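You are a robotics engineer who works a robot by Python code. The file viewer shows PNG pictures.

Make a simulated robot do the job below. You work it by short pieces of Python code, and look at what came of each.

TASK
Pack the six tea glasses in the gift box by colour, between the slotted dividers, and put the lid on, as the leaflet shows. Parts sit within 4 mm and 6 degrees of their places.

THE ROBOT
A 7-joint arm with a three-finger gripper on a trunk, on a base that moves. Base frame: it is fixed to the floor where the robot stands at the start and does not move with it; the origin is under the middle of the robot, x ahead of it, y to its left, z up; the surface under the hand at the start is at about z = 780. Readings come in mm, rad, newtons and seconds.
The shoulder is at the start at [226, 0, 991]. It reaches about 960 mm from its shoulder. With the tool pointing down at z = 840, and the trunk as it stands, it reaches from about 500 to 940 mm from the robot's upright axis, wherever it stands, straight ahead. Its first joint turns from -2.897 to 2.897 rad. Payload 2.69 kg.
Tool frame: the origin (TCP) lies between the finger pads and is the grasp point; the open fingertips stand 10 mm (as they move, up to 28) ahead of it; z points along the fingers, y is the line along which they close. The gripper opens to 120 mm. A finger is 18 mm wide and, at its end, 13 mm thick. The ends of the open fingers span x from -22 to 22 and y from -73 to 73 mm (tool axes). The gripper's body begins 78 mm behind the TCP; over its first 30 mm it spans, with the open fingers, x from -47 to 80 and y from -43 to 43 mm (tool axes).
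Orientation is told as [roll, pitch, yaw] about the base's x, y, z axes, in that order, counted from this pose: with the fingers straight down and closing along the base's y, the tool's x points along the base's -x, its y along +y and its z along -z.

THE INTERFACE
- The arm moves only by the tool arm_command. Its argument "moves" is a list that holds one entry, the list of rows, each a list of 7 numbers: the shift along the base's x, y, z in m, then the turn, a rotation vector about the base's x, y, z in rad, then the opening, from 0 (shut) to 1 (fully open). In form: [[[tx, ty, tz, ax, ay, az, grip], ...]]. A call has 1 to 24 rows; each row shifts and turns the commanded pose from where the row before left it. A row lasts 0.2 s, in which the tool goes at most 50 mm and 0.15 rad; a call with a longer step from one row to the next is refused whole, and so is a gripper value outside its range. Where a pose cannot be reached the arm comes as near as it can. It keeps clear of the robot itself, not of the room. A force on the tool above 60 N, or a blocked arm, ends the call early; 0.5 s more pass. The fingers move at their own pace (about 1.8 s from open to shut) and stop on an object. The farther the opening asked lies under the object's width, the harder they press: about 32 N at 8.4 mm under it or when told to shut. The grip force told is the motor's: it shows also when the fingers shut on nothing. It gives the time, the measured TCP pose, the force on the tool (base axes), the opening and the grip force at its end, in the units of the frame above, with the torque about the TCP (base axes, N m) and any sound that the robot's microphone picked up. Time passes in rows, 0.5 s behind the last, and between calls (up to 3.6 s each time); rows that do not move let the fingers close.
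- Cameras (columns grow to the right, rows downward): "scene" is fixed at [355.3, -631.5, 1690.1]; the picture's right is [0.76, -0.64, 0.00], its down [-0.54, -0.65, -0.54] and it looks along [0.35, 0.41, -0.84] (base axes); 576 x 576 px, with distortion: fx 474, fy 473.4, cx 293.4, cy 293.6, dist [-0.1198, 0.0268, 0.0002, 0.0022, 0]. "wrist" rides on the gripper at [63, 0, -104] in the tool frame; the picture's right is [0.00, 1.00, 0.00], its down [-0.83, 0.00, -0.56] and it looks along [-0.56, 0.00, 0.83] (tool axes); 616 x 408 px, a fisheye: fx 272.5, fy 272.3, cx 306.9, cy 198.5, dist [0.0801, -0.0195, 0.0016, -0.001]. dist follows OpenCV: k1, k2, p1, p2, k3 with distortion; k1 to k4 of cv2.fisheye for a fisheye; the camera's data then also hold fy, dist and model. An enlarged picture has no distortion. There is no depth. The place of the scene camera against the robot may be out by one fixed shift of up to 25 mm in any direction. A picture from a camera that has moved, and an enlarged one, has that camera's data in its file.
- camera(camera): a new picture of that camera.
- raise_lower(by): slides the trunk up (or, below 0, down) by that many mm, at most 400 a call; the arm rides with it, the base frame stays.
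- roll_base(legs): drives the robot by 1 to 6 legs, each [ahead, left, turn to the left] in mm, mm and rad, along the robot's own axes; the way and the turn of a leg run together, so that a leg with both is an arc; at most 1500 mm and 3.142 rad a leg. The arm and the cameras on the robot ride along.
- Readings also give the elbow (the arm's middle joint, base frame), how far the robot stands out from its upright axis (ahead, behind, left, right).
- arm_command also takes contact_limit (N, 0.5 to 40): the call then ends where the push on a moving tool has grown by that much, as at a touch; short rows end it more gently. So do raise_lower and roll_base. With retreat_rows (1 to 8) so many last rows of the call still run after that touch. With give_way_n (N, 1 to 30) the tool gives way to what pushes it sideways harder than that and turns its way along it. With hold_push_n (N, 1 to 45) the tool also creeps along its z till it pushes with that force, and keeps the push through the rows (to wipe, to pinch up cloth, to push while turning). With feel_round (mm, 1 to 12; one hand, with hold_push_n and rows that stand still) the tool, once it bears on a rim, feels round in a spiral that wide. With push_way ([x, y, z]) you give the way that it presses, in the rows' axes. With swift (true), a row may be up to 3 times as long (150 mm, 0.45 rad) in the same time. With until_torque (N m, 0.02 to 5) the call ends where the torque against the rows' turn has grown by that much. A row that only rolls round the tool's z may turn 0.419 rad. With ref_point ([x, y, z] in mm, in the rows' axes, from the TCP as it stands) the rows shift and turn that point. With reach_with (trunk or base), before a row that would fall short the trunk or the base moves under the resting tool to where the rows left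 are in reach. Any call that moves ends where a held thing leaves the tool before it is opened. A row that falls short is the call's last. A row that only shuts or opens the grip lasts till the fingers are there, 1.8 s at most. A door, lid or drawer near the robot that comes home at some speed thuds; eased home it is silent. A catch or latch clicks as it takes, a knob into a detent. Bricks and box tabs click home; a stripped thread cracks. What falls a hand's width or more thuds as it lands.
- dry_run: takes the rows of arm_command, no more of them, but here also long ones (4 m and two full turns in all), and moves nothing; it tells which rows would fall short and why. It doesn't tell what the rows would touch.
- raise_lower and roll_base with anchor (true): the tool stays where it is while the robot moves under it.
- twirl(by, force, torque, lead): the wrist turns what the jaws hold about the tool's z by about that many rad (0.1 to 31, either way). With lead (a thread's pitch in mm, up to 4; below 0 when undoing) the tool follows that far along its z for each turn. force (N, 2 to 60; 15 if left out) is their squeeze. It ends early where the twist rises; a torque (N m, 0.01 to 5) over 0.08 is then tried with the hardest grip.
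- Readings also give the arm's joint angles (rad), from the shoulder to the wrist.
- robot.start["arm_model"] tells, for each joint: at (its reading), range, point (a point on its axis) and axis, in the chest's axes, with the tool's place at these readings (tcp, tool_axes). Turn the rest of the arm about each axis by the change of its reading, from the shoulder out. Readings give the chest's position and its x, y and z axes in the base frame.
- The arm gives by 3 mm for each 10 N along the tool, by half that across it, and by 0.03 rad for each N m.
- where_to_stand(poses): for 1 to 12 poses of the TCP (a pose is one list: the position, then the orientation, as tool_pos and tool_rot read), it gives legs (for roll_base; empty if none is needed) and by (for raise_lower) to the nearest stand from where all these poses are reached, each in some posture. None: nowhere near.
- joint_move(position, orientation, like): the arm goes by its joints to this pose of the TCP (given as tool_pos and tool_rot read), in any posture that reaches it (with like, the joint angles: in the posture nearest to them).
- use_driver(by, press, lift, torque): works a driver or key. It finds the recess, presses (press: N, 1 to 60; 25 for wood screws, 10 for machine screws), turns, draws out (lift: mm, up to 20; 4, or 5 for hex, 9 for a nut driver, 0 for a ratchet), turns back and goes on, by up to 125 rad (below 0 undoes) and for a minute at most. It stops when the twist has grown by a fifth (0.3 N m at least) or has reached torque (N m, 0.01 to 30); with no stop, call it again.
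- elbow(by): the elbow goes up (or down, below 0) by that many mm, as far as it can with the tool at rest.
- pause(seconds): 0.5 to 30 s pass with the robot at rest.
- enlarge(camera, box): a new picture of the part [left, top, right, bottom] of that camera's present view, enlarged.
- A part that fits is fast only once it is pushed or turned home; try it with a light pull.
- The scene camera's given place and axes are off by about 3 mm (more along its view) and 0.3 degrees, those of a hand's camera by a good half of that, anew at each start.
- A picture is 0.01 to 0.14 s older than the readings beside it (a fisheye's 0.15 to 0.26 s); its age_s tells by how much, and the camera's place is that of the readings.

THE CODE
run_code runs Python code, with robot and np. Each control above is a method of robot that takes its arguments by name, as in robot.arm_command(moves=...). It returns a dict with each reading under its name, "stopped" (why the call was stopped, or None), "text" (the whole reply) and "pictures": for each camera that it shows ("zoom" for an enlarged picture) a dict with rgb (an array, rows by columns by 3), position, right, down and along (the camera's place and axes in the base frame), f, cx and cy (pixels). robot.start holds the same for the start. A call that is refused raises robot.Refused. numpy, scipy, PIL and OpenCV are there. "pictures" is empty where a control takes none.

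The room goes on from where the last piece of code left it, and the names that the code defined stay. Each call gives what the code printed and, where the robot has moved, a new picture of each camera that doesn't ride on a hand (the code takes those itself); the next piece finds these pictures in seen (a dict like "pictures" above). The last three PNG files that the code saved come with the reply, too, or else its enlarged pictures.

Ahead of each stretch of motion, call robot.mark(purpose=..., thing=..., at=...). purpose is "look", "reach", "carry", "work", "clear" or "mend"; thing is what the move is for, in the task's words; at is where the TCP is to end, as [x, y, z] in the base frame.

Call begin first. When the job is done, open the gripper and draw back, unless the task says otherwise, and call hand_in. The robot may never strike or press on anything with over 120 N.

Request:
begin()

```text
The code runs in /workdir/runs/start0.
time: 0.0
tool_pos: [567.6, -87.3, 1074.0]
tool_rot: [0.0, 0.002, 0.0]
ft_force: [-0.4, 0.5, 0.7]
torque: [0.02, 0.03, -0.02]
grip_width: 120.0
finger_force: 0.1
joint angles: [-0.831, 1.963, 0.934, 1.906, 0.939, 1.974, 1.801]
elbow: [465.5, 220.3, 1149.1]
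trunk travel left (down, up): [-568.0, 45.0]
robot x, y, heading: [0.1, 0.5, -0.001]
stands out: [614.0, 306.0, 306.0, 306.0]
chest position: [125.6, 0.9, 991.2]
chest axes: [[1.0, 0.0, 0.0], [0.0, 1.0, 0.0], [0.0, 0.0, 1.0]]
at 0 s; pictures: scene
```

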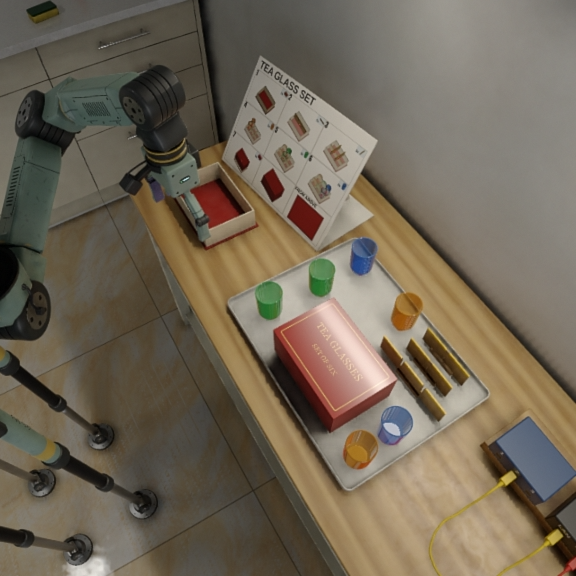

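```python
from PIL import Image
import cv2, os
print(robot.start.keys())
print({k:v for k,v in robot.start.items() if k not in ('pictures','text')})
def save(p,name,scale=1):
    im=Image.fromarray(p['rgb'] if isinstance(p,dict) else p)
    if scale!=1: im=im.resize((int(im.width*scale),int(im.height*scale)),Image.LANCZOS)
    im.save(name)
r=robot.enlarge(camera='scene',box=[210,50,410,250]); zl=r['pictures']['zoom']; save(zl,'a.png',1.5)
print({k:(v if k!='rgb' else v.shape) for k,v in zl.items()})
r=robot.enlarge(camera='scene',box=[220,225,500,505]); zt=r['pictures']['zoom']; save(zt,'b.png',1.5)
r=robot.camera(camera='wrist'); w0=r['pictures']['wrist']; save(w0,'c.png',1.5)
print({k:(v if k!='rgb' else v.shape) for k,v in w0.items()})
```

```text
dict_keys(['stopped', 'text', 'time', 'tool_pos', 'tool_rot', 'ft_force', 'torque', 'grip_width', 'finger_force', 'joint angles', 'elbow', 'trunk travel left (down, up)', 'robot x, y, heading', 'stands out', 'chest position', 'chest axes', 'pictures', 'arm_model'])
{'stopped': None, 'time': 0.0, 'tool_pos': [567.6, -87.3, 1074.0], 'tool_rot': [0.0, 0.002, 0.0], 'ft_force': [-0.4, 0.5, 0.7], 'torque': [0.02, 0.03, -0.02], 'grip_width': 120.0, 'finger_force': 0.1, 'joint angles': [-0.831, 1.963, 0.934, 1.906, 0.939, 1.974, 1.801], 'elbow': [465.5, 220.3, 1149.1], 'trunk travel left (down, up)': [-568.0, 45.0], 'robot x, y, heading': [0.1, 0.5, -0.001], 'stands out': [614.0, 306.0, 306.0, 306.0], 'chest position': [125.6, 0.9, 991.2], 'chest axes': [[1.0, 0.0, 0.0], [0.0, 1.0, 0.0], [0.0, 0.0, 1.0]], 'arm_model': {'at': [-0.83043, 1.96367, 0.93323, 1.90642, 0.93951, 1.97432, 1.80135], 'range': [[-2.86234, 2.86234], [-1.15192, 2.16421], [-2.56563, 2.56563], [0.03491, 2.56563], [-2.86234, 2.86234], [-2.00713, 2.00713], [-3.00197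, 3.00197]], 'point': [[100.0, 0.0, 100.0], [100.0, 0.0, 0.0], [167.3, 73.7, 41.4], [339.8, 220.5, 157.2], [389.8, 131.8, 221.7], [441.2, -87.4, 317.9], [441.2, -87.4, 247.9]], 'axis': [[0.0, 0.0, -1.0], [0.7383, -0.6745, 0.0], [0.6231, 0.682, 0.3829], [0.647, -0.1744, -0.7423], [0.2097, -0.8953, 0.3931], [0.9737, 0.228, -0.0001], [0.0001, -0.0005, -1.0]], 'slides': [False, False, False, False, False, False, False], 'tcp': [441.2, -87.5, 82.5], 'tool_axes': [[-1.0, 0.0006, -0.0001], [0.0006, 1.0, -0.0005], [0.0001, -0.0005, -1.0]]}}
{'position': array([ 355.3, -631.5, 1690.1]), 'right': array([ 0.7648, -0.6443,  0.    ]), 'down': array([-0.5436, -0.6452, -0.5368]), 'along': array([ 0.3459,  0.4105, -0.8437]), 'f': 1301.1, 'cx': 241.4, 'cy': 695.8, 'age_s': 0.085, 'rgb': (576, 576, 3)}
{'position': array([ 504.6,  -87.2, 1177.1]), 'right': array([-0.0039,  1.    , -0.0019]), 'down': array([0.831 , 0.0043, 0.5563]), 'along': array([ 5.563e-01,  6.000e-04, -8.310e-01]), 'f': 272.5, 'cx': 306.9, 'cy': 198.5, 'fy': 272.3, 'dist': array([ 0.0801, -0.0195,  0.0016, -0.001 ]), 'model': 'fisheye', 'age_s': 0.204, 'rgb': (408, 616, 3)}
at 0 s; pictures: a.png, b.png, c.png
```

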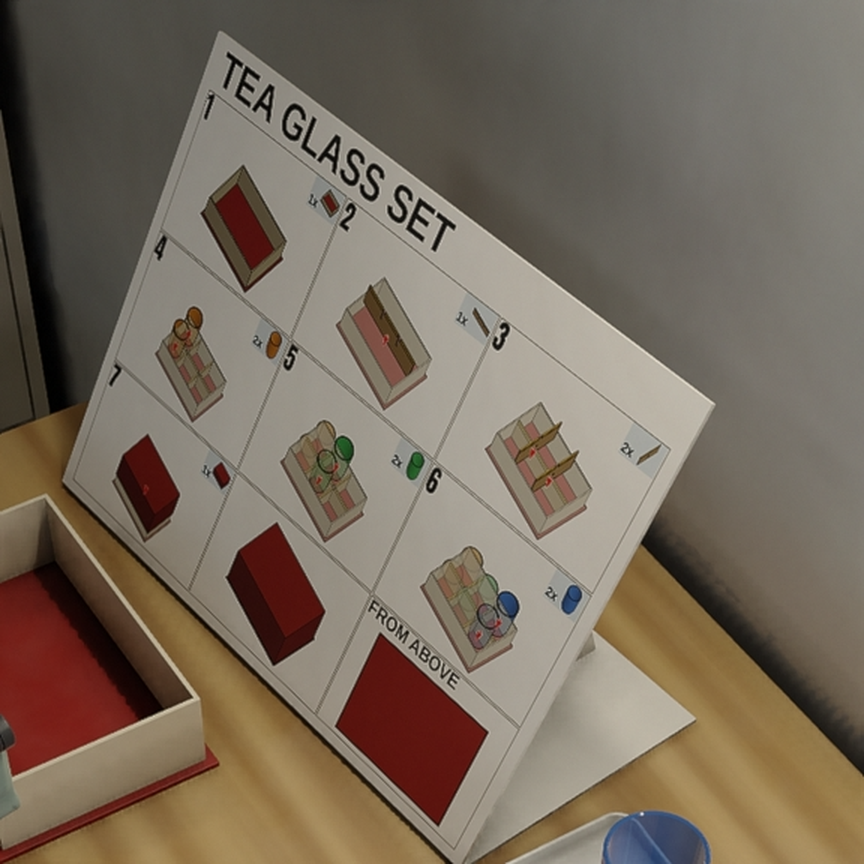

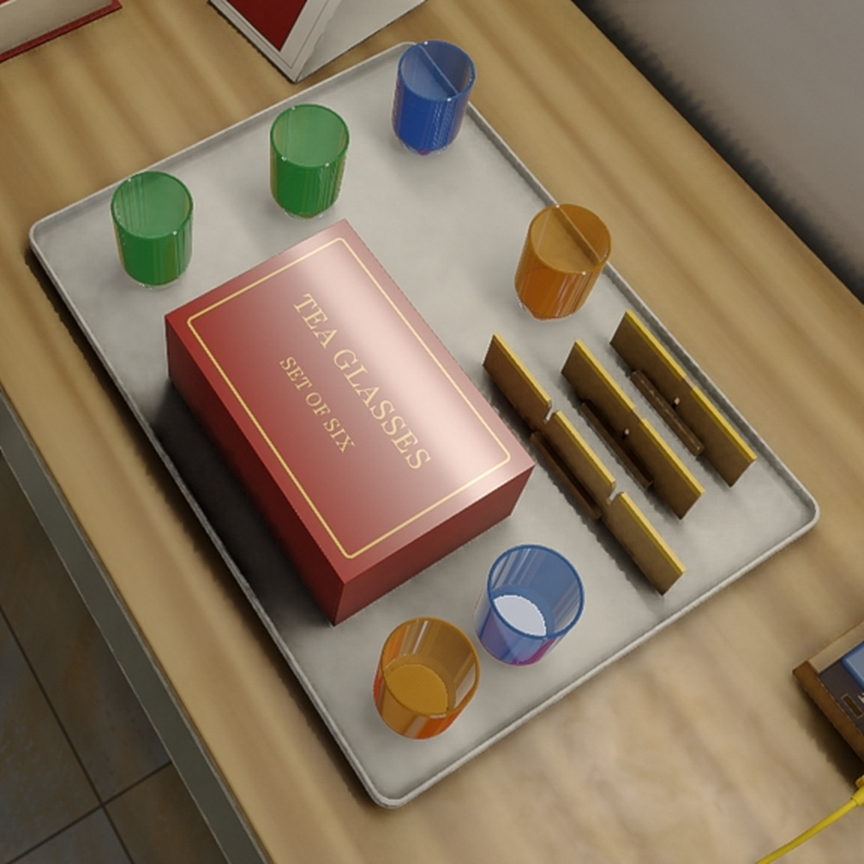

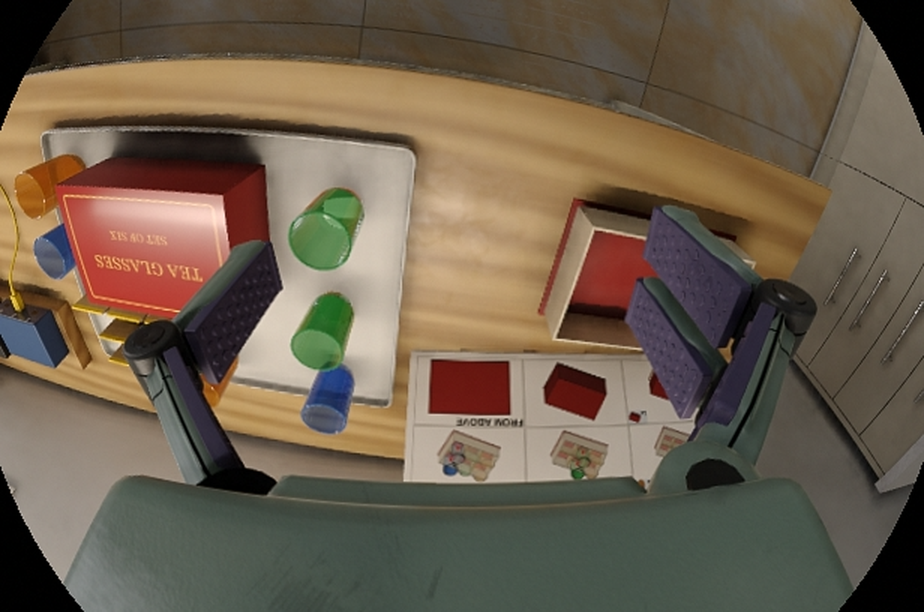

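```python
def zoom(box,cam='scene'):
    return robot.enlarge(camera=cam,box=box)['pictures']['zoom']
z1=zoom([245,75,325,155]); save(z1,'a.png',1.6)
z2=zoom([295,125,375,215][:3]+[205]); save(z2,'b.png',1.6)
z3=zoom([230,105,310,185]); save(z3,'c.png',1.6)
```

```text
at 0 s; pictures: a.png, b.png, c.png
```

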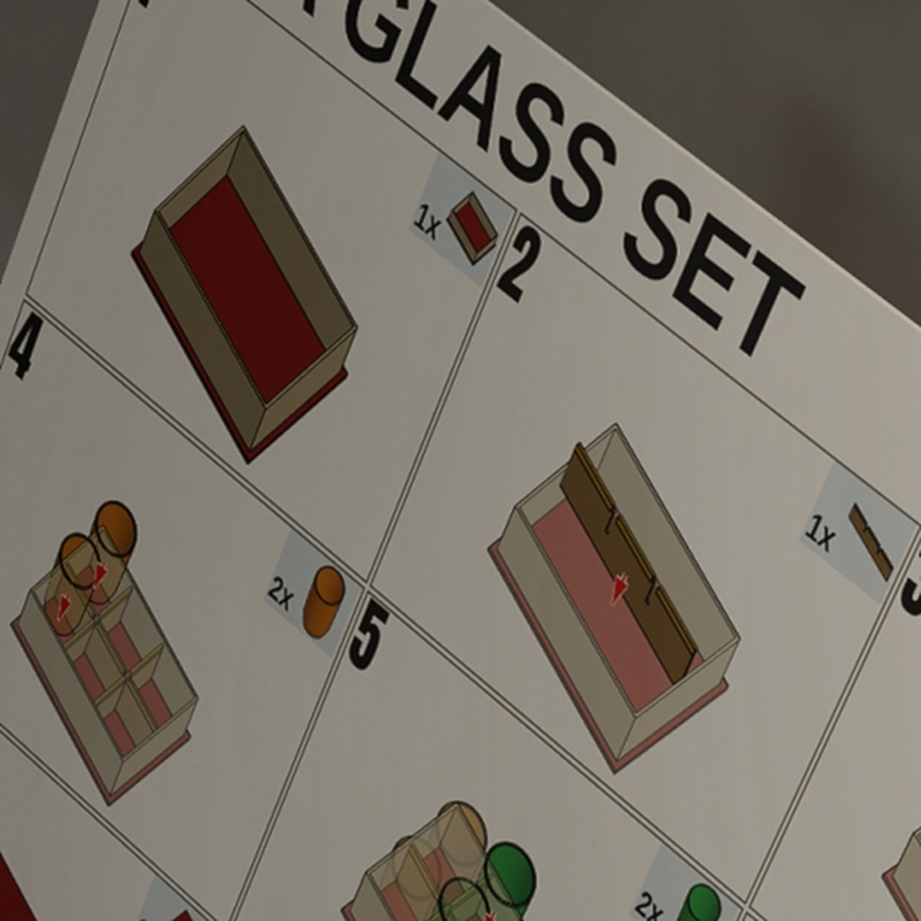

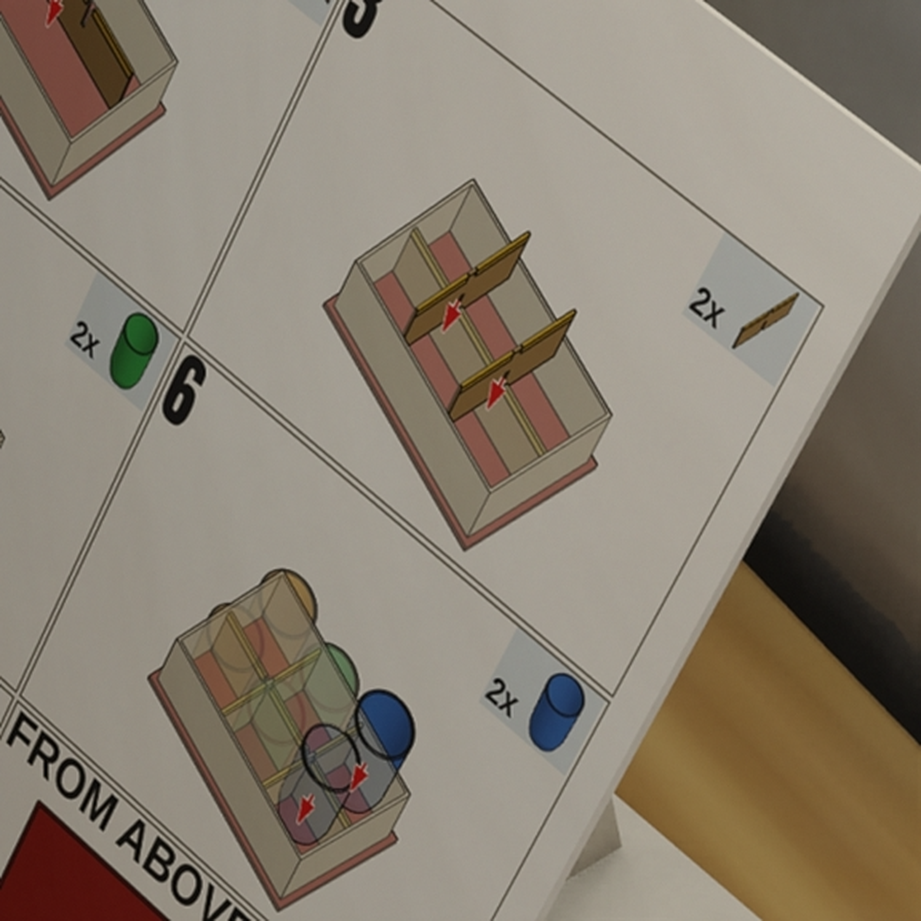

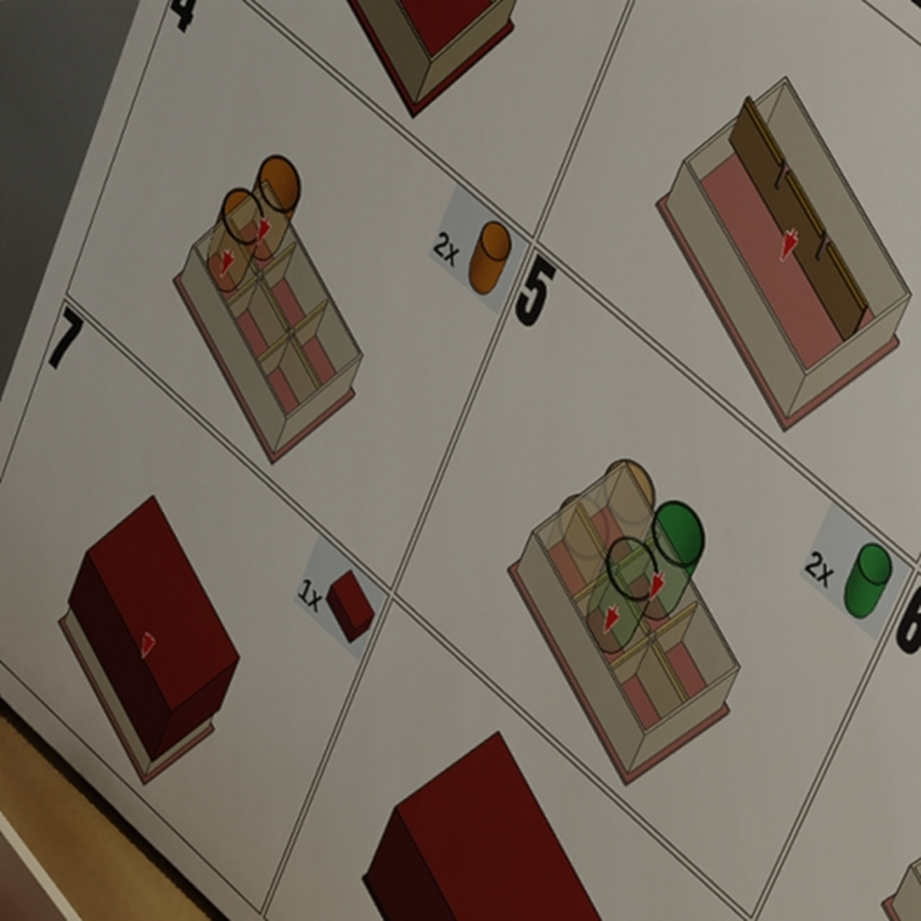

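```python
zb=zoom([165,155,265,255]); save(zb,'a.png',1.6)
zd=zoom([372,322,476,426]); save(zd,'b.png',1.6)
zlid=zoom([265,292,410,437]); save(zlid,'c.png',1.6)
for z in (zb,zd,zlid): print({k:(v if k!='rgb' else v.shape) for k,v in z.items()})
s0=robot.start['pictures']['scene'];print({k:(v if k!='rgb' else v.shape) for k,v in s0.items()})
```

```text
{'position': array([ 355.3, -631.5, 1690.1]), 'right': array([ 0.7648, -0.6443,  0.    ]), 'down': array([-0.5436, -0.6452, -0.5368]), 'along': array([ 0.3459,  0.4105, -0.8437]), 'f': 2652.4, 'cx': 734.8, 'cy': 792.6, 'age_s': 0.085, 'rgb': (576, 576, 3)}
{'position': array([ 355.3, -631.5, 1690.1]), 'right': array([ 0.7648, -0.6443,  0.    ]), 'down': array([-0.5436, -0.6452, -0.5368]), 'along': array([ 0.3459,  0.4105, -0.8437]), 'f': 2521.9, 'cx': -419.5, 'cy': -149.8, 'age_s': 0.085, 'rgb': (576, 576, 3)}
{'position': array([ 355.3, -631.5, 1690.1]), 'right': array([ 0.7648, -0.6443,  0.    ]), 'down': array([-0.5436, -0.6452, -0.5368]), 'along': array([ 0.3459,  0.4105, -0.8437]), 'f': 1848.2, 'cx': 113.1, 'cy': 6.2, 'age_s': 0.085, 'rgb': (576, 576, 3)}
{'position': array([ 355.3, -631.5, 1690.1]), 'right': array([ 0.7648, -0.6443,  0.    ]), 'down': array([-0.5436, -0.6452, -0.5368]), 'along': array([ 0.3459,  0.4105, -0.8437]), 'f': 474.0, 'cx': 293.4, 'cy': 293.6, 'fy': 473.4, 'dist': array([-0.1198,  0.0268,  0.0002,  0.0022,  0.    ]), 'model': 'radial', 'age_s': 0.085, 'rgb': (576, 576, 3)}
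at 0 s; pictures: a.png, b.png, c.png
```

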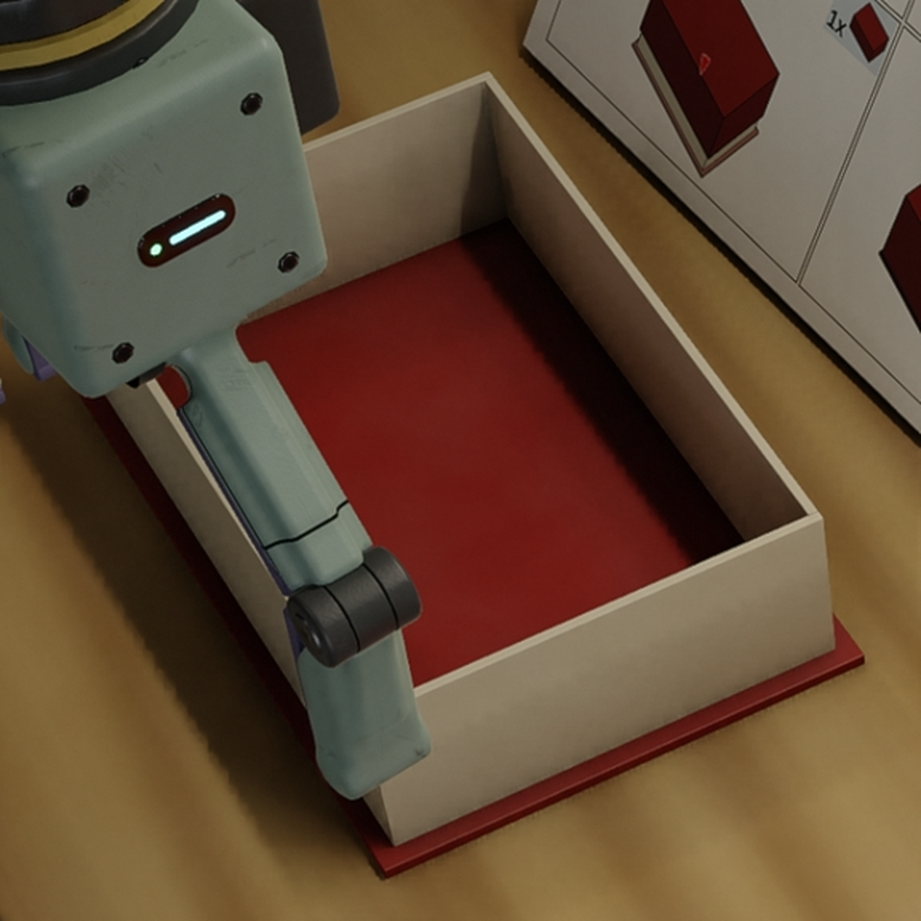

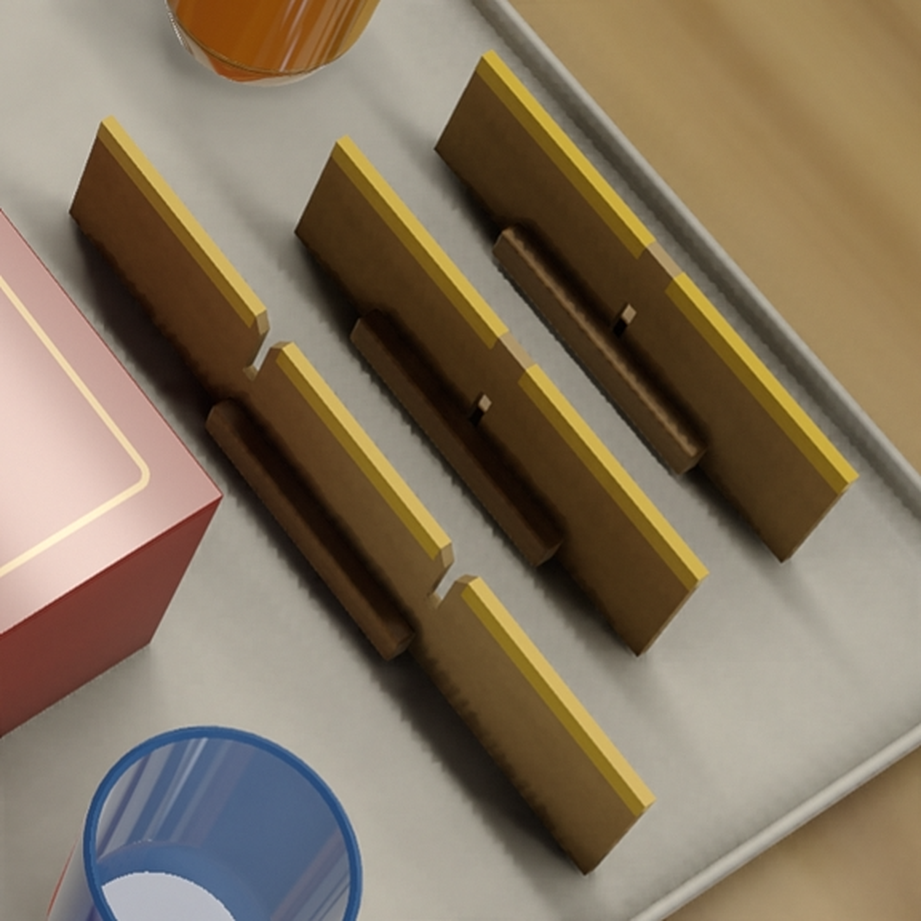

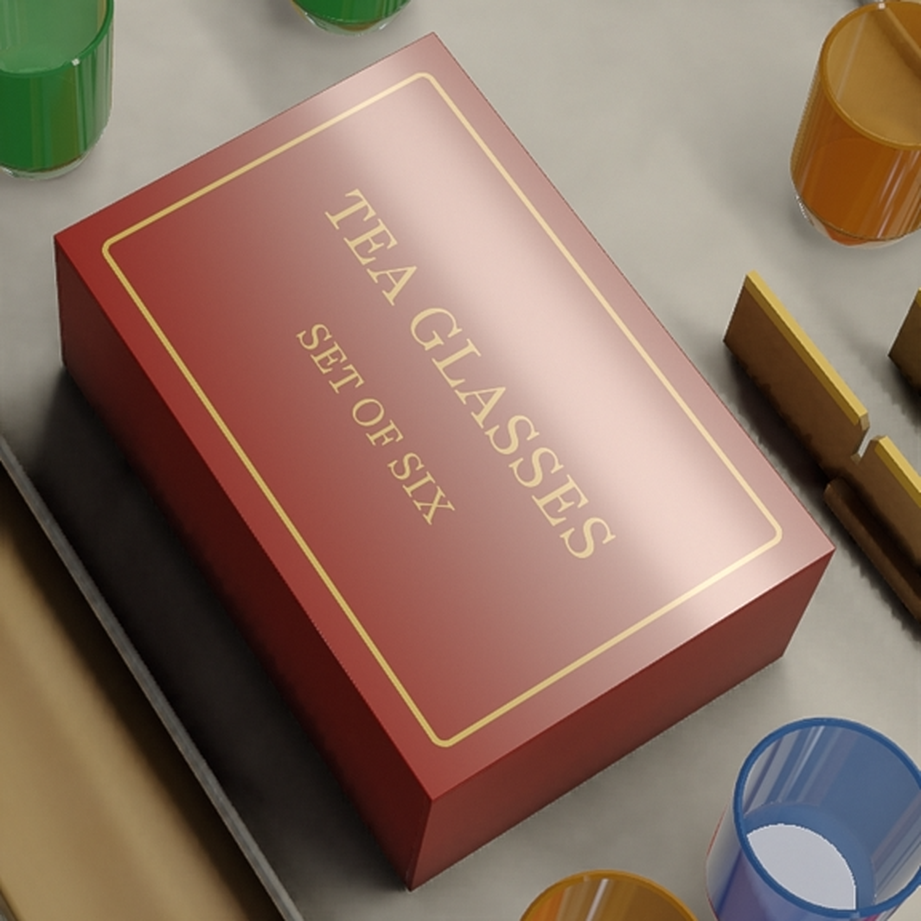

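```python
np.set_printoptions(precision=2,suppress=True,linewidth=160)
from scipy.spatial.transform import Rotation as Rot
from scipy.optimize import least_squares
def camR(p):
    R=np.array([p['right'],p['down'],p['along']],float)
    u,s,vt=np.linalg.svd(R); return u@vt
def Kof(p): return np.array([[p['f'],0,p['cx']],[0,p.get('fy',p['f']),p['cy']],[0,0,1.]])
def ray(p,uv):
    uv=np.array(uv,float).reshape(-1,1,2)
    m=p.get('model')
    if m=='fisheye': n=cv2.fisheye.undistortPoints(uv,Kof(p),np.array(p['dist'],float))
    elif m=='radial': n=cv2.undistortPointsIter(uv,Kof(p),np.array(p['dist'],float),None,None,(3,100,1e-9))
    else: n=(uv-[p['cx'],p['cy']])/p['f']
    n=n.reshape(-1,2); d=np.c_[n,np.ones(len(n))]@camR(p)
    return d/np.linalg.norm(d,axis=1,keepdims=True)
def proj(p,X):
    X=np.array(X,float).reshape(-1,3); c=(X-np.array(p['position']))@camR(p).T
    m=p.get('model')
    if m=='fisheye':
        r=np.hypot(c[:,0],c[:,1]); th=np.arctan2(r,c[:,2]); k=p['dist']
        td=th*(1+k[0]*th**2+k[1]*th**4+k[2]*th**6+k[3]*th**8)
        return np.c_[p['f']*td*c[:,0]/r+p['cx'],p['fy']*td*c[:,1]/r+p['cy']]
    if m=='radial':
        return cv2.projectPoints(c,np.zeros(3),np.zeros(3),Kof(p),np.array(p['dist'],float))[0].reshape(-1,2)
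    return c[:,:2]/c[:,2:]*p['f']+[p['cx'],p['cy']]
def onz(p,uv,z):
    d=ray(p,uv); o=np.array(p['position'],float); t=(np.array(z)-o[2])/d[:,2]; return o+d*t[:,None]
def us(uv,s): return (np.array(uv,float)+0.5)/s-0.5
def tri(obs):
    A=np.zeros((3,3));b=np.zeros(3)
    for p,uv in obs:
        d=ray(p,uv)[0];M=np.eye(3)-np.outer(d,d);A+=M;b+=M@np.array(p['position'])
    X=np.linalg.solve(A,b)
    return X,[np.linalg.norm(np.cross(X-np.array(p['position']),ray(p,uv)[0])) for p,uv in obs]
def vert(p,bot,top,z0):
    B=onz(p,bot,z0)[0]; d=ray(p,top)[0]; o=np.array(p['position'])
    t=np.dot(B[:2]-o[:2],d[:2])/np.dot(d[:2],d[:2]); T=o+t*d
    return B,T
print('box',vert(zb,us([835,650],1.6),us([822,516],1.6),783))
print(onz(zb,us([[386,878],[864,663]],1.6),780), onz(zb,us([[393,846],[835,650],[508,218]],1.6),783))
print('lid',vert(zlid,us([411,890],1.6),us([432,800],1.6),783),vert(zlid,us([783,657],1.6),us([835,549],1.6),783),vert(zlid,us([63,362],1.6),us([54,238],1.6),783))
print('long',vert(zd,us([585,875],1.6),us([644,810],1.6),783),vert(zd,us([69,212],1.6),us([103,120],1.6),783))
print('s1',vert(zd,us([637,657],1.6),us([699,580],1.6),783),vert(zd,us([295,233],1.6),us([336,140],1.6),783))
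print('s2',vert(zd,us([783,563],1.6),us([849,483],1.6),783),vert(zd,us([435,150],1.6),us([482,55],1.6),783))
zw1=zoom([20,70,290,290],'wrist');save(zw1,'a.png',1.6)
zw2=zoom([340,110,520,260],'wrist');save(zw2,'b.png',1.6)
zg=zoom([110,130,230,250]);save(zg,'c.png',1.6)
for z in (zw1,zw2): print({k:(v if k!='rgb' else v.shape) for k,v in z.items()})
```

```text
box (array([786.24,  27.76, 783.  ]), array([786.41,  27.64, 837.48]))
[[645.8   44.31 780.  ]
 [790.96  20.95 780.  ]] [[652.48  49.89 783.  ]
 [786.24  27.76 783.  ]
 [814.78 225.61 783.  ]]
lid (array([ 575.49, -479.17,  783.  ]), array([ 575.55, -479.25,  871.41])) (array([ 716.41, -500.98,  783.  ]), array([ 716.35, -500.83,  872.78])) (array([ 605.8 , -272.15,  783.  ]), array([ 605.95, -272.25,  871.8 ]))
long (array([ 751.98, -602.43,  783.  ]), array([ 752.01, -602.86,  830.36])) (array([ 782.18, -410.48,  783.  ]), array([ 782.37, -410.84,  832.87]))
s1 (array([ 800.87, -576.54,  783.  ]), array([ 800.91, -576.82,  832.69])) (array([ 820.9 , -450.64,  783.  ]), array([ 820.75, -450.27,  833.04]))
s2 (array([ 845.23, -583.72,  783.  ]), array([ 845.24, -583.74,  832.08])) (array([ 864.84, -457.61,  783.  ]), array([ 864.76, -457.36,  832.94]))
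{'position': array([ 504.6,  -87.2, 1177.1]), 'right': array([-0.,  1., -0.]), 'down': array([0.83, 0.  , 0.56]), 'along': array([ 0.56,  0.  , -0.83]), 'f': 373.8, 'cx': 639.0, 'cy': 354.7, 'age_s': 0.204, 'rgb': (616, 616, 3)}
{'position': array([ 504.6,  -87.2, 1177.1]), 'right': array([-0.,  1., -0.]), 'down': array([0.83, 0.  , 0.56]), 'along': array([ 0.56,  0.  , -0.83]), 'f': 725.3, 'cx': -88.7, 'cy': 354.5, 'age_s': 0.204, 'rgb': (616, 616, 3)}
at 0 s; pictures: a.png, b.png, c.png
```

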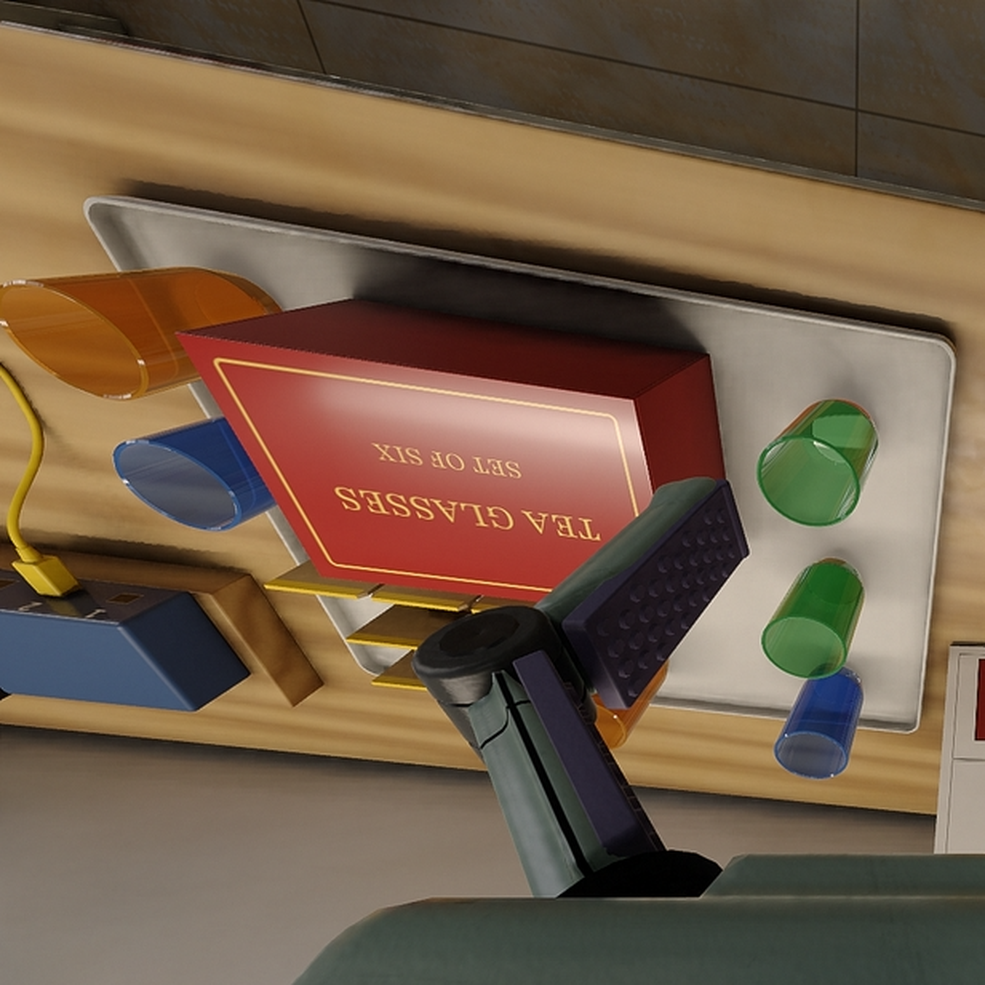

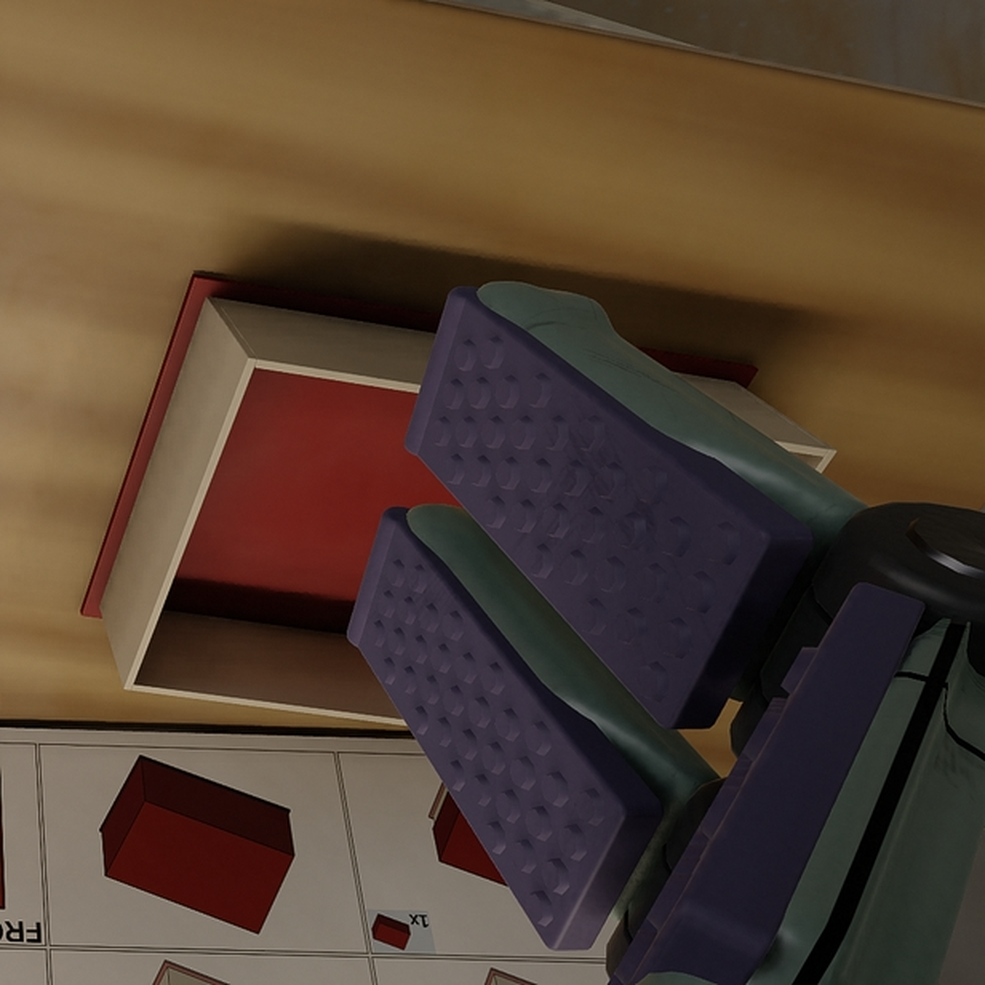

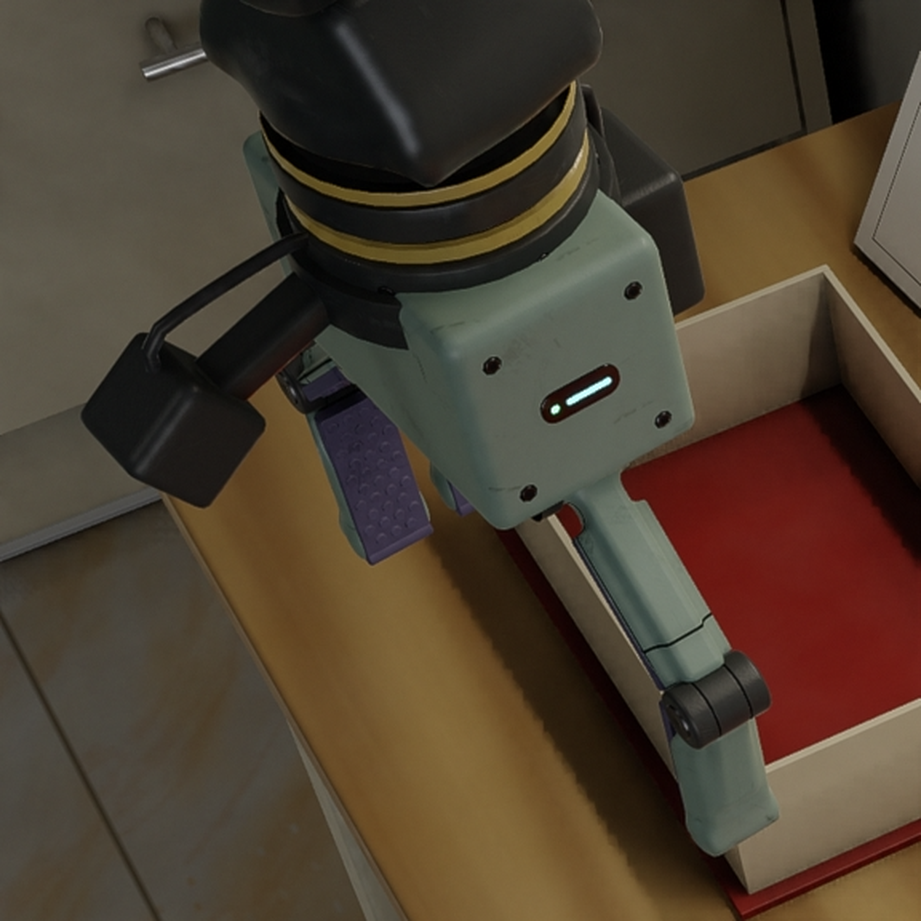

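```python
print('plate',onz(zw2,us([[193,275],[80,613],[757,371]],1.6),783))
print('box',vert(zw2,us([207,297],1.6),us([249,358],1.6),783),vert(zw2,us([100,611],1.6),us([124,689],1.6),783))
print('lid',vert(zw1,us([709,354],1.6),us([634,400],1.6),783),vert(zw1,us([352,299],1.6),us([175,332],1.6),783))
pairs=[((zb,[386,872]),(zw2,[193,275])),((zb,[864,657]),(zw2,[80,613])),((zb,[393,846]),(zw2,[207,297])),((zb,[822,516]),(zw2,[124,689])),
((zlid,[54,238]),(zw1,[634,400])),((zlid,[432,800]),(zw1,[175,332])),((zlid,[63,362]),(zw1,[709,354])),((zlid,[411,890]),(zw1,[352,299])),((zlid,[835,549]),(zw1,[321,577])),((zd,[650,805]),(zw1,[266,585]))]
def sh(p,s): q=dict(p); q['position']=np.array(p['position'])+s; return q
def res(s):
    out=[]
    for (a,ua),(b,ub) in pairs:
        X,e=tri([(sh(a,s),us(ua,1.6)),(b,us(ub,1.6))]); 
        da=ray(a,us(ua,1.6))[0];db=ray(b,us(ub,1.6))[0];n=np.cross(da,db);n/=np.linalg.norm(n)
        out.append(np.dot(a['position']+s-b['position'],n))
    zs=[tri([(sh(pairs[i][0][0],s),us(pairs[i][0][1],1.6)),(pairs[i][1][0],us(pairs[i][1][1],1.6))])[0][2]-783 for i in (0,1,2)]
    return np.r_[out,np.array(zs)*0.5]
o=least_squares(res,[0,0,0.]);print(o.x,o.fun)
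for (a,ua),(b,ub) in pairs: print(tri([(sh(a,o.x),us(ua,1.6)),(b,us(ub,1.6))]))
# finger tip check
T=np.array([567.6,-87.3,1074.0])
for s in (np.zeros(3),o.x):
    print((proj(sh(zg,s),T+np.array([[-22,60,-10],[-4,60,-10],[4,60,-10],[-9,-73,-10],[9,-73,-10]]))+.5)*1.6)
```

```text
plate [[644.81  29.54 783.  ]
 [790.91   6.14 783.  ]
 [680.06 242.07 783.  ]]
box (array([652.78,  35.8 , 783.  ]), array([652.73,  35.86, 836.16])) (array([789.83,  14.4 , 783.  ]), array([789.68,  14.84, 833.99]))
lid (array([ 604.67, -288.47,  783.  ]), array([ 605.22, -288.19,  872.5 ])) (array([ 572.97, -497.32,  783.  ]), array([ 572.32, -497.42,  874.12]))
[ -3.92 -20.94   9.01] [-0.15 -0.23  1.18 -0.12  0.64 -1.01  0.26 -0.84  0.63 -0.33 -0.05 -0.24  0.32]
(array([644.92,  29.59, 782.89]), [np.float64(0.07380649129841431), np.float64(0.0738064912982621)])
(array([791.39,   6.31, 782.52]), [np.float64(0.11508351117167145), np.float64(0.11508351117169564)])
(array([651.92,  35.47, 783.63]), [np.float64(0.588695778935534), np.float64(0.5886957789356538)])
(array([787.23,  13.97, 837.02]), [np.float64(0.06074583656649763), np.float64(0.06074583656657602)])
(array([ 605.29, -288.95,  871.26]), [np.float64(0.31758079695703134), np.float64(0.3175807969567624)])
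(array([ 573.05, -498.86,  873.2 ]), [np.float64(0.5073882078510724), np.float64(0.5073882078511975)])
(array([ 604.83, -289.05,  781.83]), [np.float64(0.12955615270167026), np.float64(0.12955615270137583)])
(array([ 573.56, -498.43,  782.05]), [np.float64(0.4218732429406776), np.float64(0.42187324294078127)])
(array([ 716.24, -520.45,  873.94]), [np.float64(0.31392132654125937), np.float64(0.31392132654114796)])
(array([ 753.01, -623.71,  832.37]), [np.float64(0.16390999014500499), np.float64(0.16390999014510957)])
[[386.82 594.2 ]
 [450.14 559.12]
 [477.99 543.7 ]
 [740.32 896.57]
 [804.87 856.93]]
[[365.07 563.98]
 [427.27 529.84]
 [454.63 514.82]
 [709.57 857.93]
 [772.96 819.44]]
at 0 s; pictures: none, as the robot has not moved
```

```python
SH=o.x.copy()
gc={'g1':(269,300),'g2':(321,277),'b1':(363,256),'o1':(406,311),'b2':(395,425),'o2':(360,449)}
zgl={k:zoom([u-30,v-30,u+30,v+30]) for k,(u,v) in gc.items()}
ks=list(gc)
for n,kk in zip('abc',[ks[:2],ks[2:4],ks[4:]]):
    save(np.hstack([zgl[k]['rgb'] for k in kk]),n+'.png')
```

```text
at 0 s; pictures: a.png, b.png, c.png
```

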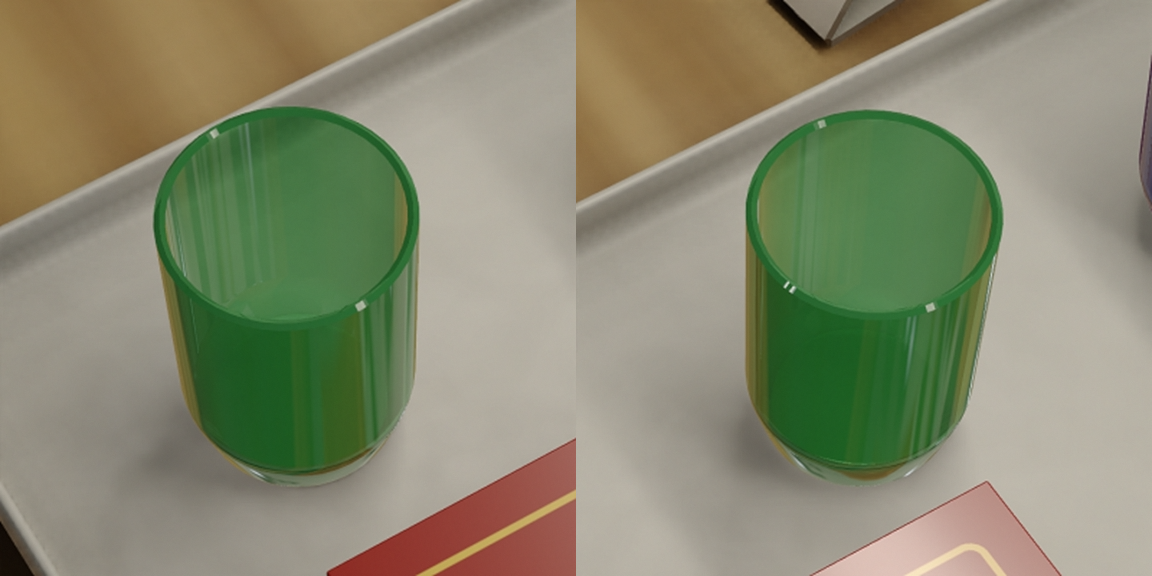

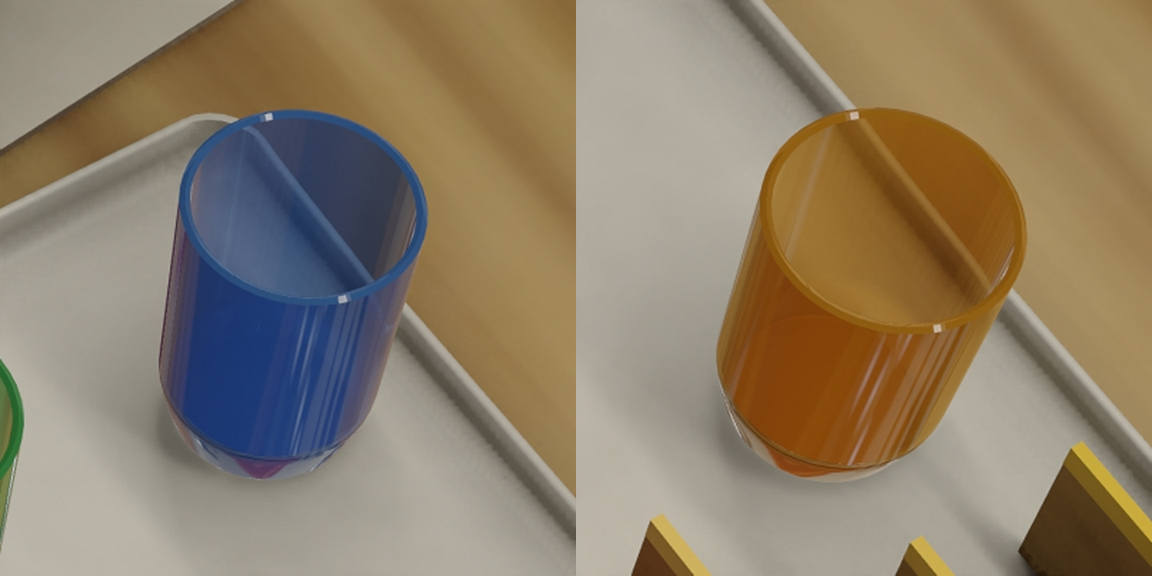

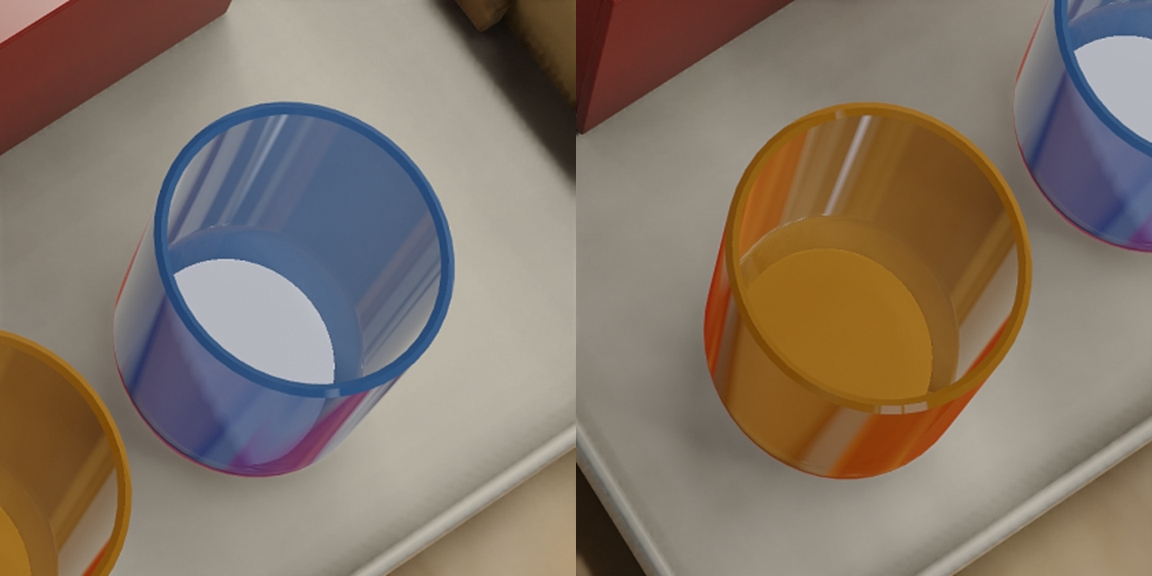

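```python
from scipy.ndimage import map_coordinates, gaussian_filter
def circ(c,r,n=90):
    a=np.linspace(0,2*np.pi,n,endpoint=False); return np.c_[c[0]+r*np.cos(a),c[1]+r*np.sin(a),np.full(n,c[2])]
def bbox(p,c,r):
    q=proj(p,circ(c,r,360)); return np.r_[q.min(0),q.max(0)]
bb={'g1':[153,106,420,330],'g2':[746-576,110,1003-576,321],'b1':[179,110,428,306],'o1':[759-576,107,1027-576,335],'b2':[154,101,454,398],'o2':[726-576,102,1032-576,414]}
bw={'g1':[757,433,860,526],'g2':[762,616,845,678],'b1':[775,731,849,778],'b2':[113,439,242,531]}
def resg(x):
    out=[]
    for i,k in enumerate(ks):
        c=[x[2*i],x[2*i+1],x[12]]
        out+=list((bbox(sh(zgl[k],SH),c,x[13])-bb[k])*0.22)
        if k in bw: out+=list((bbox(zw1,c,x[13])-us(bw[k],1.6))*0.7)
    return out
x0=np.r_[np.ravel([onz(sh(zgl[k],SH),[290,220],865)[0][:2] for k in ks]),865,28]
og=least_squares(resg,x0);print(og.x[12:],np.abs(og.fun).max())
G={k:og.x[2*i:2*i+2] for i,k in enumerate(ks)};print(G)

def edgepts(p,segs,w=4,step=6,sig=1.0,minst=2.0):
    """for each 3D segment: image points of the strongest edge near its projection"""
    im=gaussian_filter(p['rgb'].astype(float),(sig,sig,0)); H,W=im.shape[:2]; out=[]
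    for A,B in segs:
        a,b=proj(p,[A,B]); L=np.linalg.norm(b-a); n=max(3,min(200,int(L/step)))
        P=proj(p,[np.array(A)+(np.array(B)-np.array(A))*t for t in np.linspace(.06,.94,n)])
        d=(b-a)/L; nn=np.array([-d[1],d[0]]); ts=np.arange(-w-1,w+1.01,.25); pts=[]
        for q in P:
            if not(w+2<q[0]<W-w-2 and w+2<q[1]<H-w-2): continue
            S=q+ts[:,None]*nn
            v=np.stack([map_coordinates(im[...,c],[S[:,1],S[:,0]],order=1) for c in range(3)],1)
            g=np.linalg.norm(v[8:]-v[:-8],axis=1)/2; i=g.argmax()
            if g[i]>minst and 0<i<len(g)-1: pts.append(q+ts[i+4]*nn)
        out.append(np.array(pts).reshape(-1,2))
    return out
def lineres(p,segs,pts):
    out=[];o_=np.array(p['position'])
    for (A,B),q in zip(segs,pts):
        if len(q)==0: continue
        A=np.array(A);B=np.array(B);d=ray(p,q);u=(B-A)/np.linalg.norm(B-A);n=np.cross(d,u);n/=np.linalg.norm(n,axis=1,keepdims=True)
        out.append(n@(A-o_))
    return np.concatenate(out) if out else np.zeros(0)
def draw(p,segs,s=1.6,col=(0,255,255),pts=None,im=None):
    if im is None: im=cv2.resize(p['rgb'],None,fx=s,fy=s,interpolation=cv2.INTER_CUBIC)
    for A,B in segs:
        q=(proj(p,np.linspace(A,B,12))+.5)*s-.5
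        if np.abs(q).max()<2e4: cv2.polylines(im,[np.round(q*16).astype(np.int32)],False,col,1,cv2.LINE_AA,4)
    if pts is not None:
        for qq in pts:
            for q in qq: cv2.circle(im,tuple(np.round((q+.5)*s-.5).astype(int).tolist()),1,(255,0,255),-1)
    return im
def fr(c,yaw):
    R=Rot.from_euler('z',yaw).as_matrix(); c=np.array([c[0],c[1],0.])
    return lambda x,y,z: c+R@np.array([x,y,z],float)
zdS=sh(zd,SH)
for nm,a,b,c,d in (('L',[103,121],[112,116],[645,806],[655,800]),('S1',[336,141],[346,136],[699,579],[709,573]),('S2',[482,55],[492,50],[849,482],[858,476])):
    P=onz(zdS,us([a,b,c,d],1.6),832.5); e0=P[:2].mean(0);e1=P[2:].mean(0)
    print(nm,(e0+e1)/2,np.linalg.norm(e0-e1),np.degrees(np.arctan2(-(e0-e1)[0],(e0-e1)[1])),np.linalg.norm(P[0]-P[1]),np.linalg.norm(P[2]-P[3]))
print('slots',onz(zdS,us([[258,307],[285,343],[445,545],[470,577]],1.6),832.5))
zbS=sh(zb,SH)
print('box top',onz(zbS,us([[822,516],[489,72],[808,514],[486,81]],1.6),837),onz(zw2,us([[249,358],[124,689],[836,451],[257,367],[135,685],[821,455]],1.6),837))
s0S=sh(s0,SH)
print('leaflet',onz(sh(zl,SH),us([[63,484],[466,864],[696,719]],1.5),780))
print('tray',onz(sh(zt,SH),us([[28,232],[410,40],[822,515],[385,812]],1.5),790))
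print('table edge',onz(w0,us([[200,60],[420,63],[600,105],[830,187]],1.5),780))
```

```text
[864.21  29.04] 0.7906896499249227
{'g1': array([ 655.75, -210.73]), 'g2': array([ 781.47, -238.31]), 'b1': array([ 894.66, -254.82]), 'o1': array([ 860.86, -419.97]), 'b2': array([ 660.49, -575.12]), 'o2': array([ 581.13, -565.82])}
L [ 768.86 -526.59  832.5 ] 196.04585033668275 -9.030128203185319 2.6752502193919114 2.764737109391104
S1 [ 813.31 -533.49  832.5 ] 129.1365826433524 -8.851034089738627 2.911898358239535 2.8893455214119736
S2 [ 857.85 -540.48  832.5 ] 129.11419412484142 -8.967907863943303 2.9836613327800174 2.7704810612022164
slots [[ 775.36 -487.11  832.5 ]
 [ 773.41 -497.44  832.5 ]
 [ 764.29 -554.71  832.5 ]
 [ 762.83 -563.44  832.5 ]]
box top [[787.3   14.04 837.  ]
 [818.75 215.12 837.  ]
 [784.83  17.07 837.  ]
 [815.88 212.56 837.  ]] [[652.37  35.56 837.  ]
 [787.17  13.94 837.  ]
 [684.36 235.35 837.  ]
 [655.41  38.67 837.  ]
 [785.19  17.84 837.  ]
 [685.87 231.1  837.  ]]
leaflet [[ 863.85  273.05  780.  ]
 [ 856.67 -148.1   780.  ]
 [1042.42 -155.54  780.  ]]
tray [[ 596.02 -129.92  790.  ]
 [ 948.61 -182.28  790.  ]
 [ 874.04 -656.64  790.  ]
 [ 520.05 -601.99  790.  ]]
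table edge [[ 489.03 -345.09  780.  ]
 [ 515.24 -124.55  780.  ]
 [ 548.48   44.93  780.  ]
 [ 601.39  372.98  780.  ]]
at 0 s; pictures: none, as the robot has not moved
```

```python
d2r=np.radians
poses=[[769,-527,836,0,0,d2r(81)],[858,-570,836,0,0,d2r(81)],[858,-570,930,0,0,d2r(81)],[736,125,836,0,0,d2r(81)],[780,186,860,0,0,d2r(-9)],[780,186,980,0,0,d2r(-9)],[656,-211,860,0,0,0],[581,-566,860,0,0,0],[895,-255,860,0,0,0]]
print(robot.where_to_stand(poses=poses)['text'])
import inspect
print([m for m in dir(robot) if not m.startswith('_')])
```

```text
legs: [[150.0, -225.0, 0.0]]
by: 0.0
['Refused', 'start']
at 0 s; pictures: scene
```

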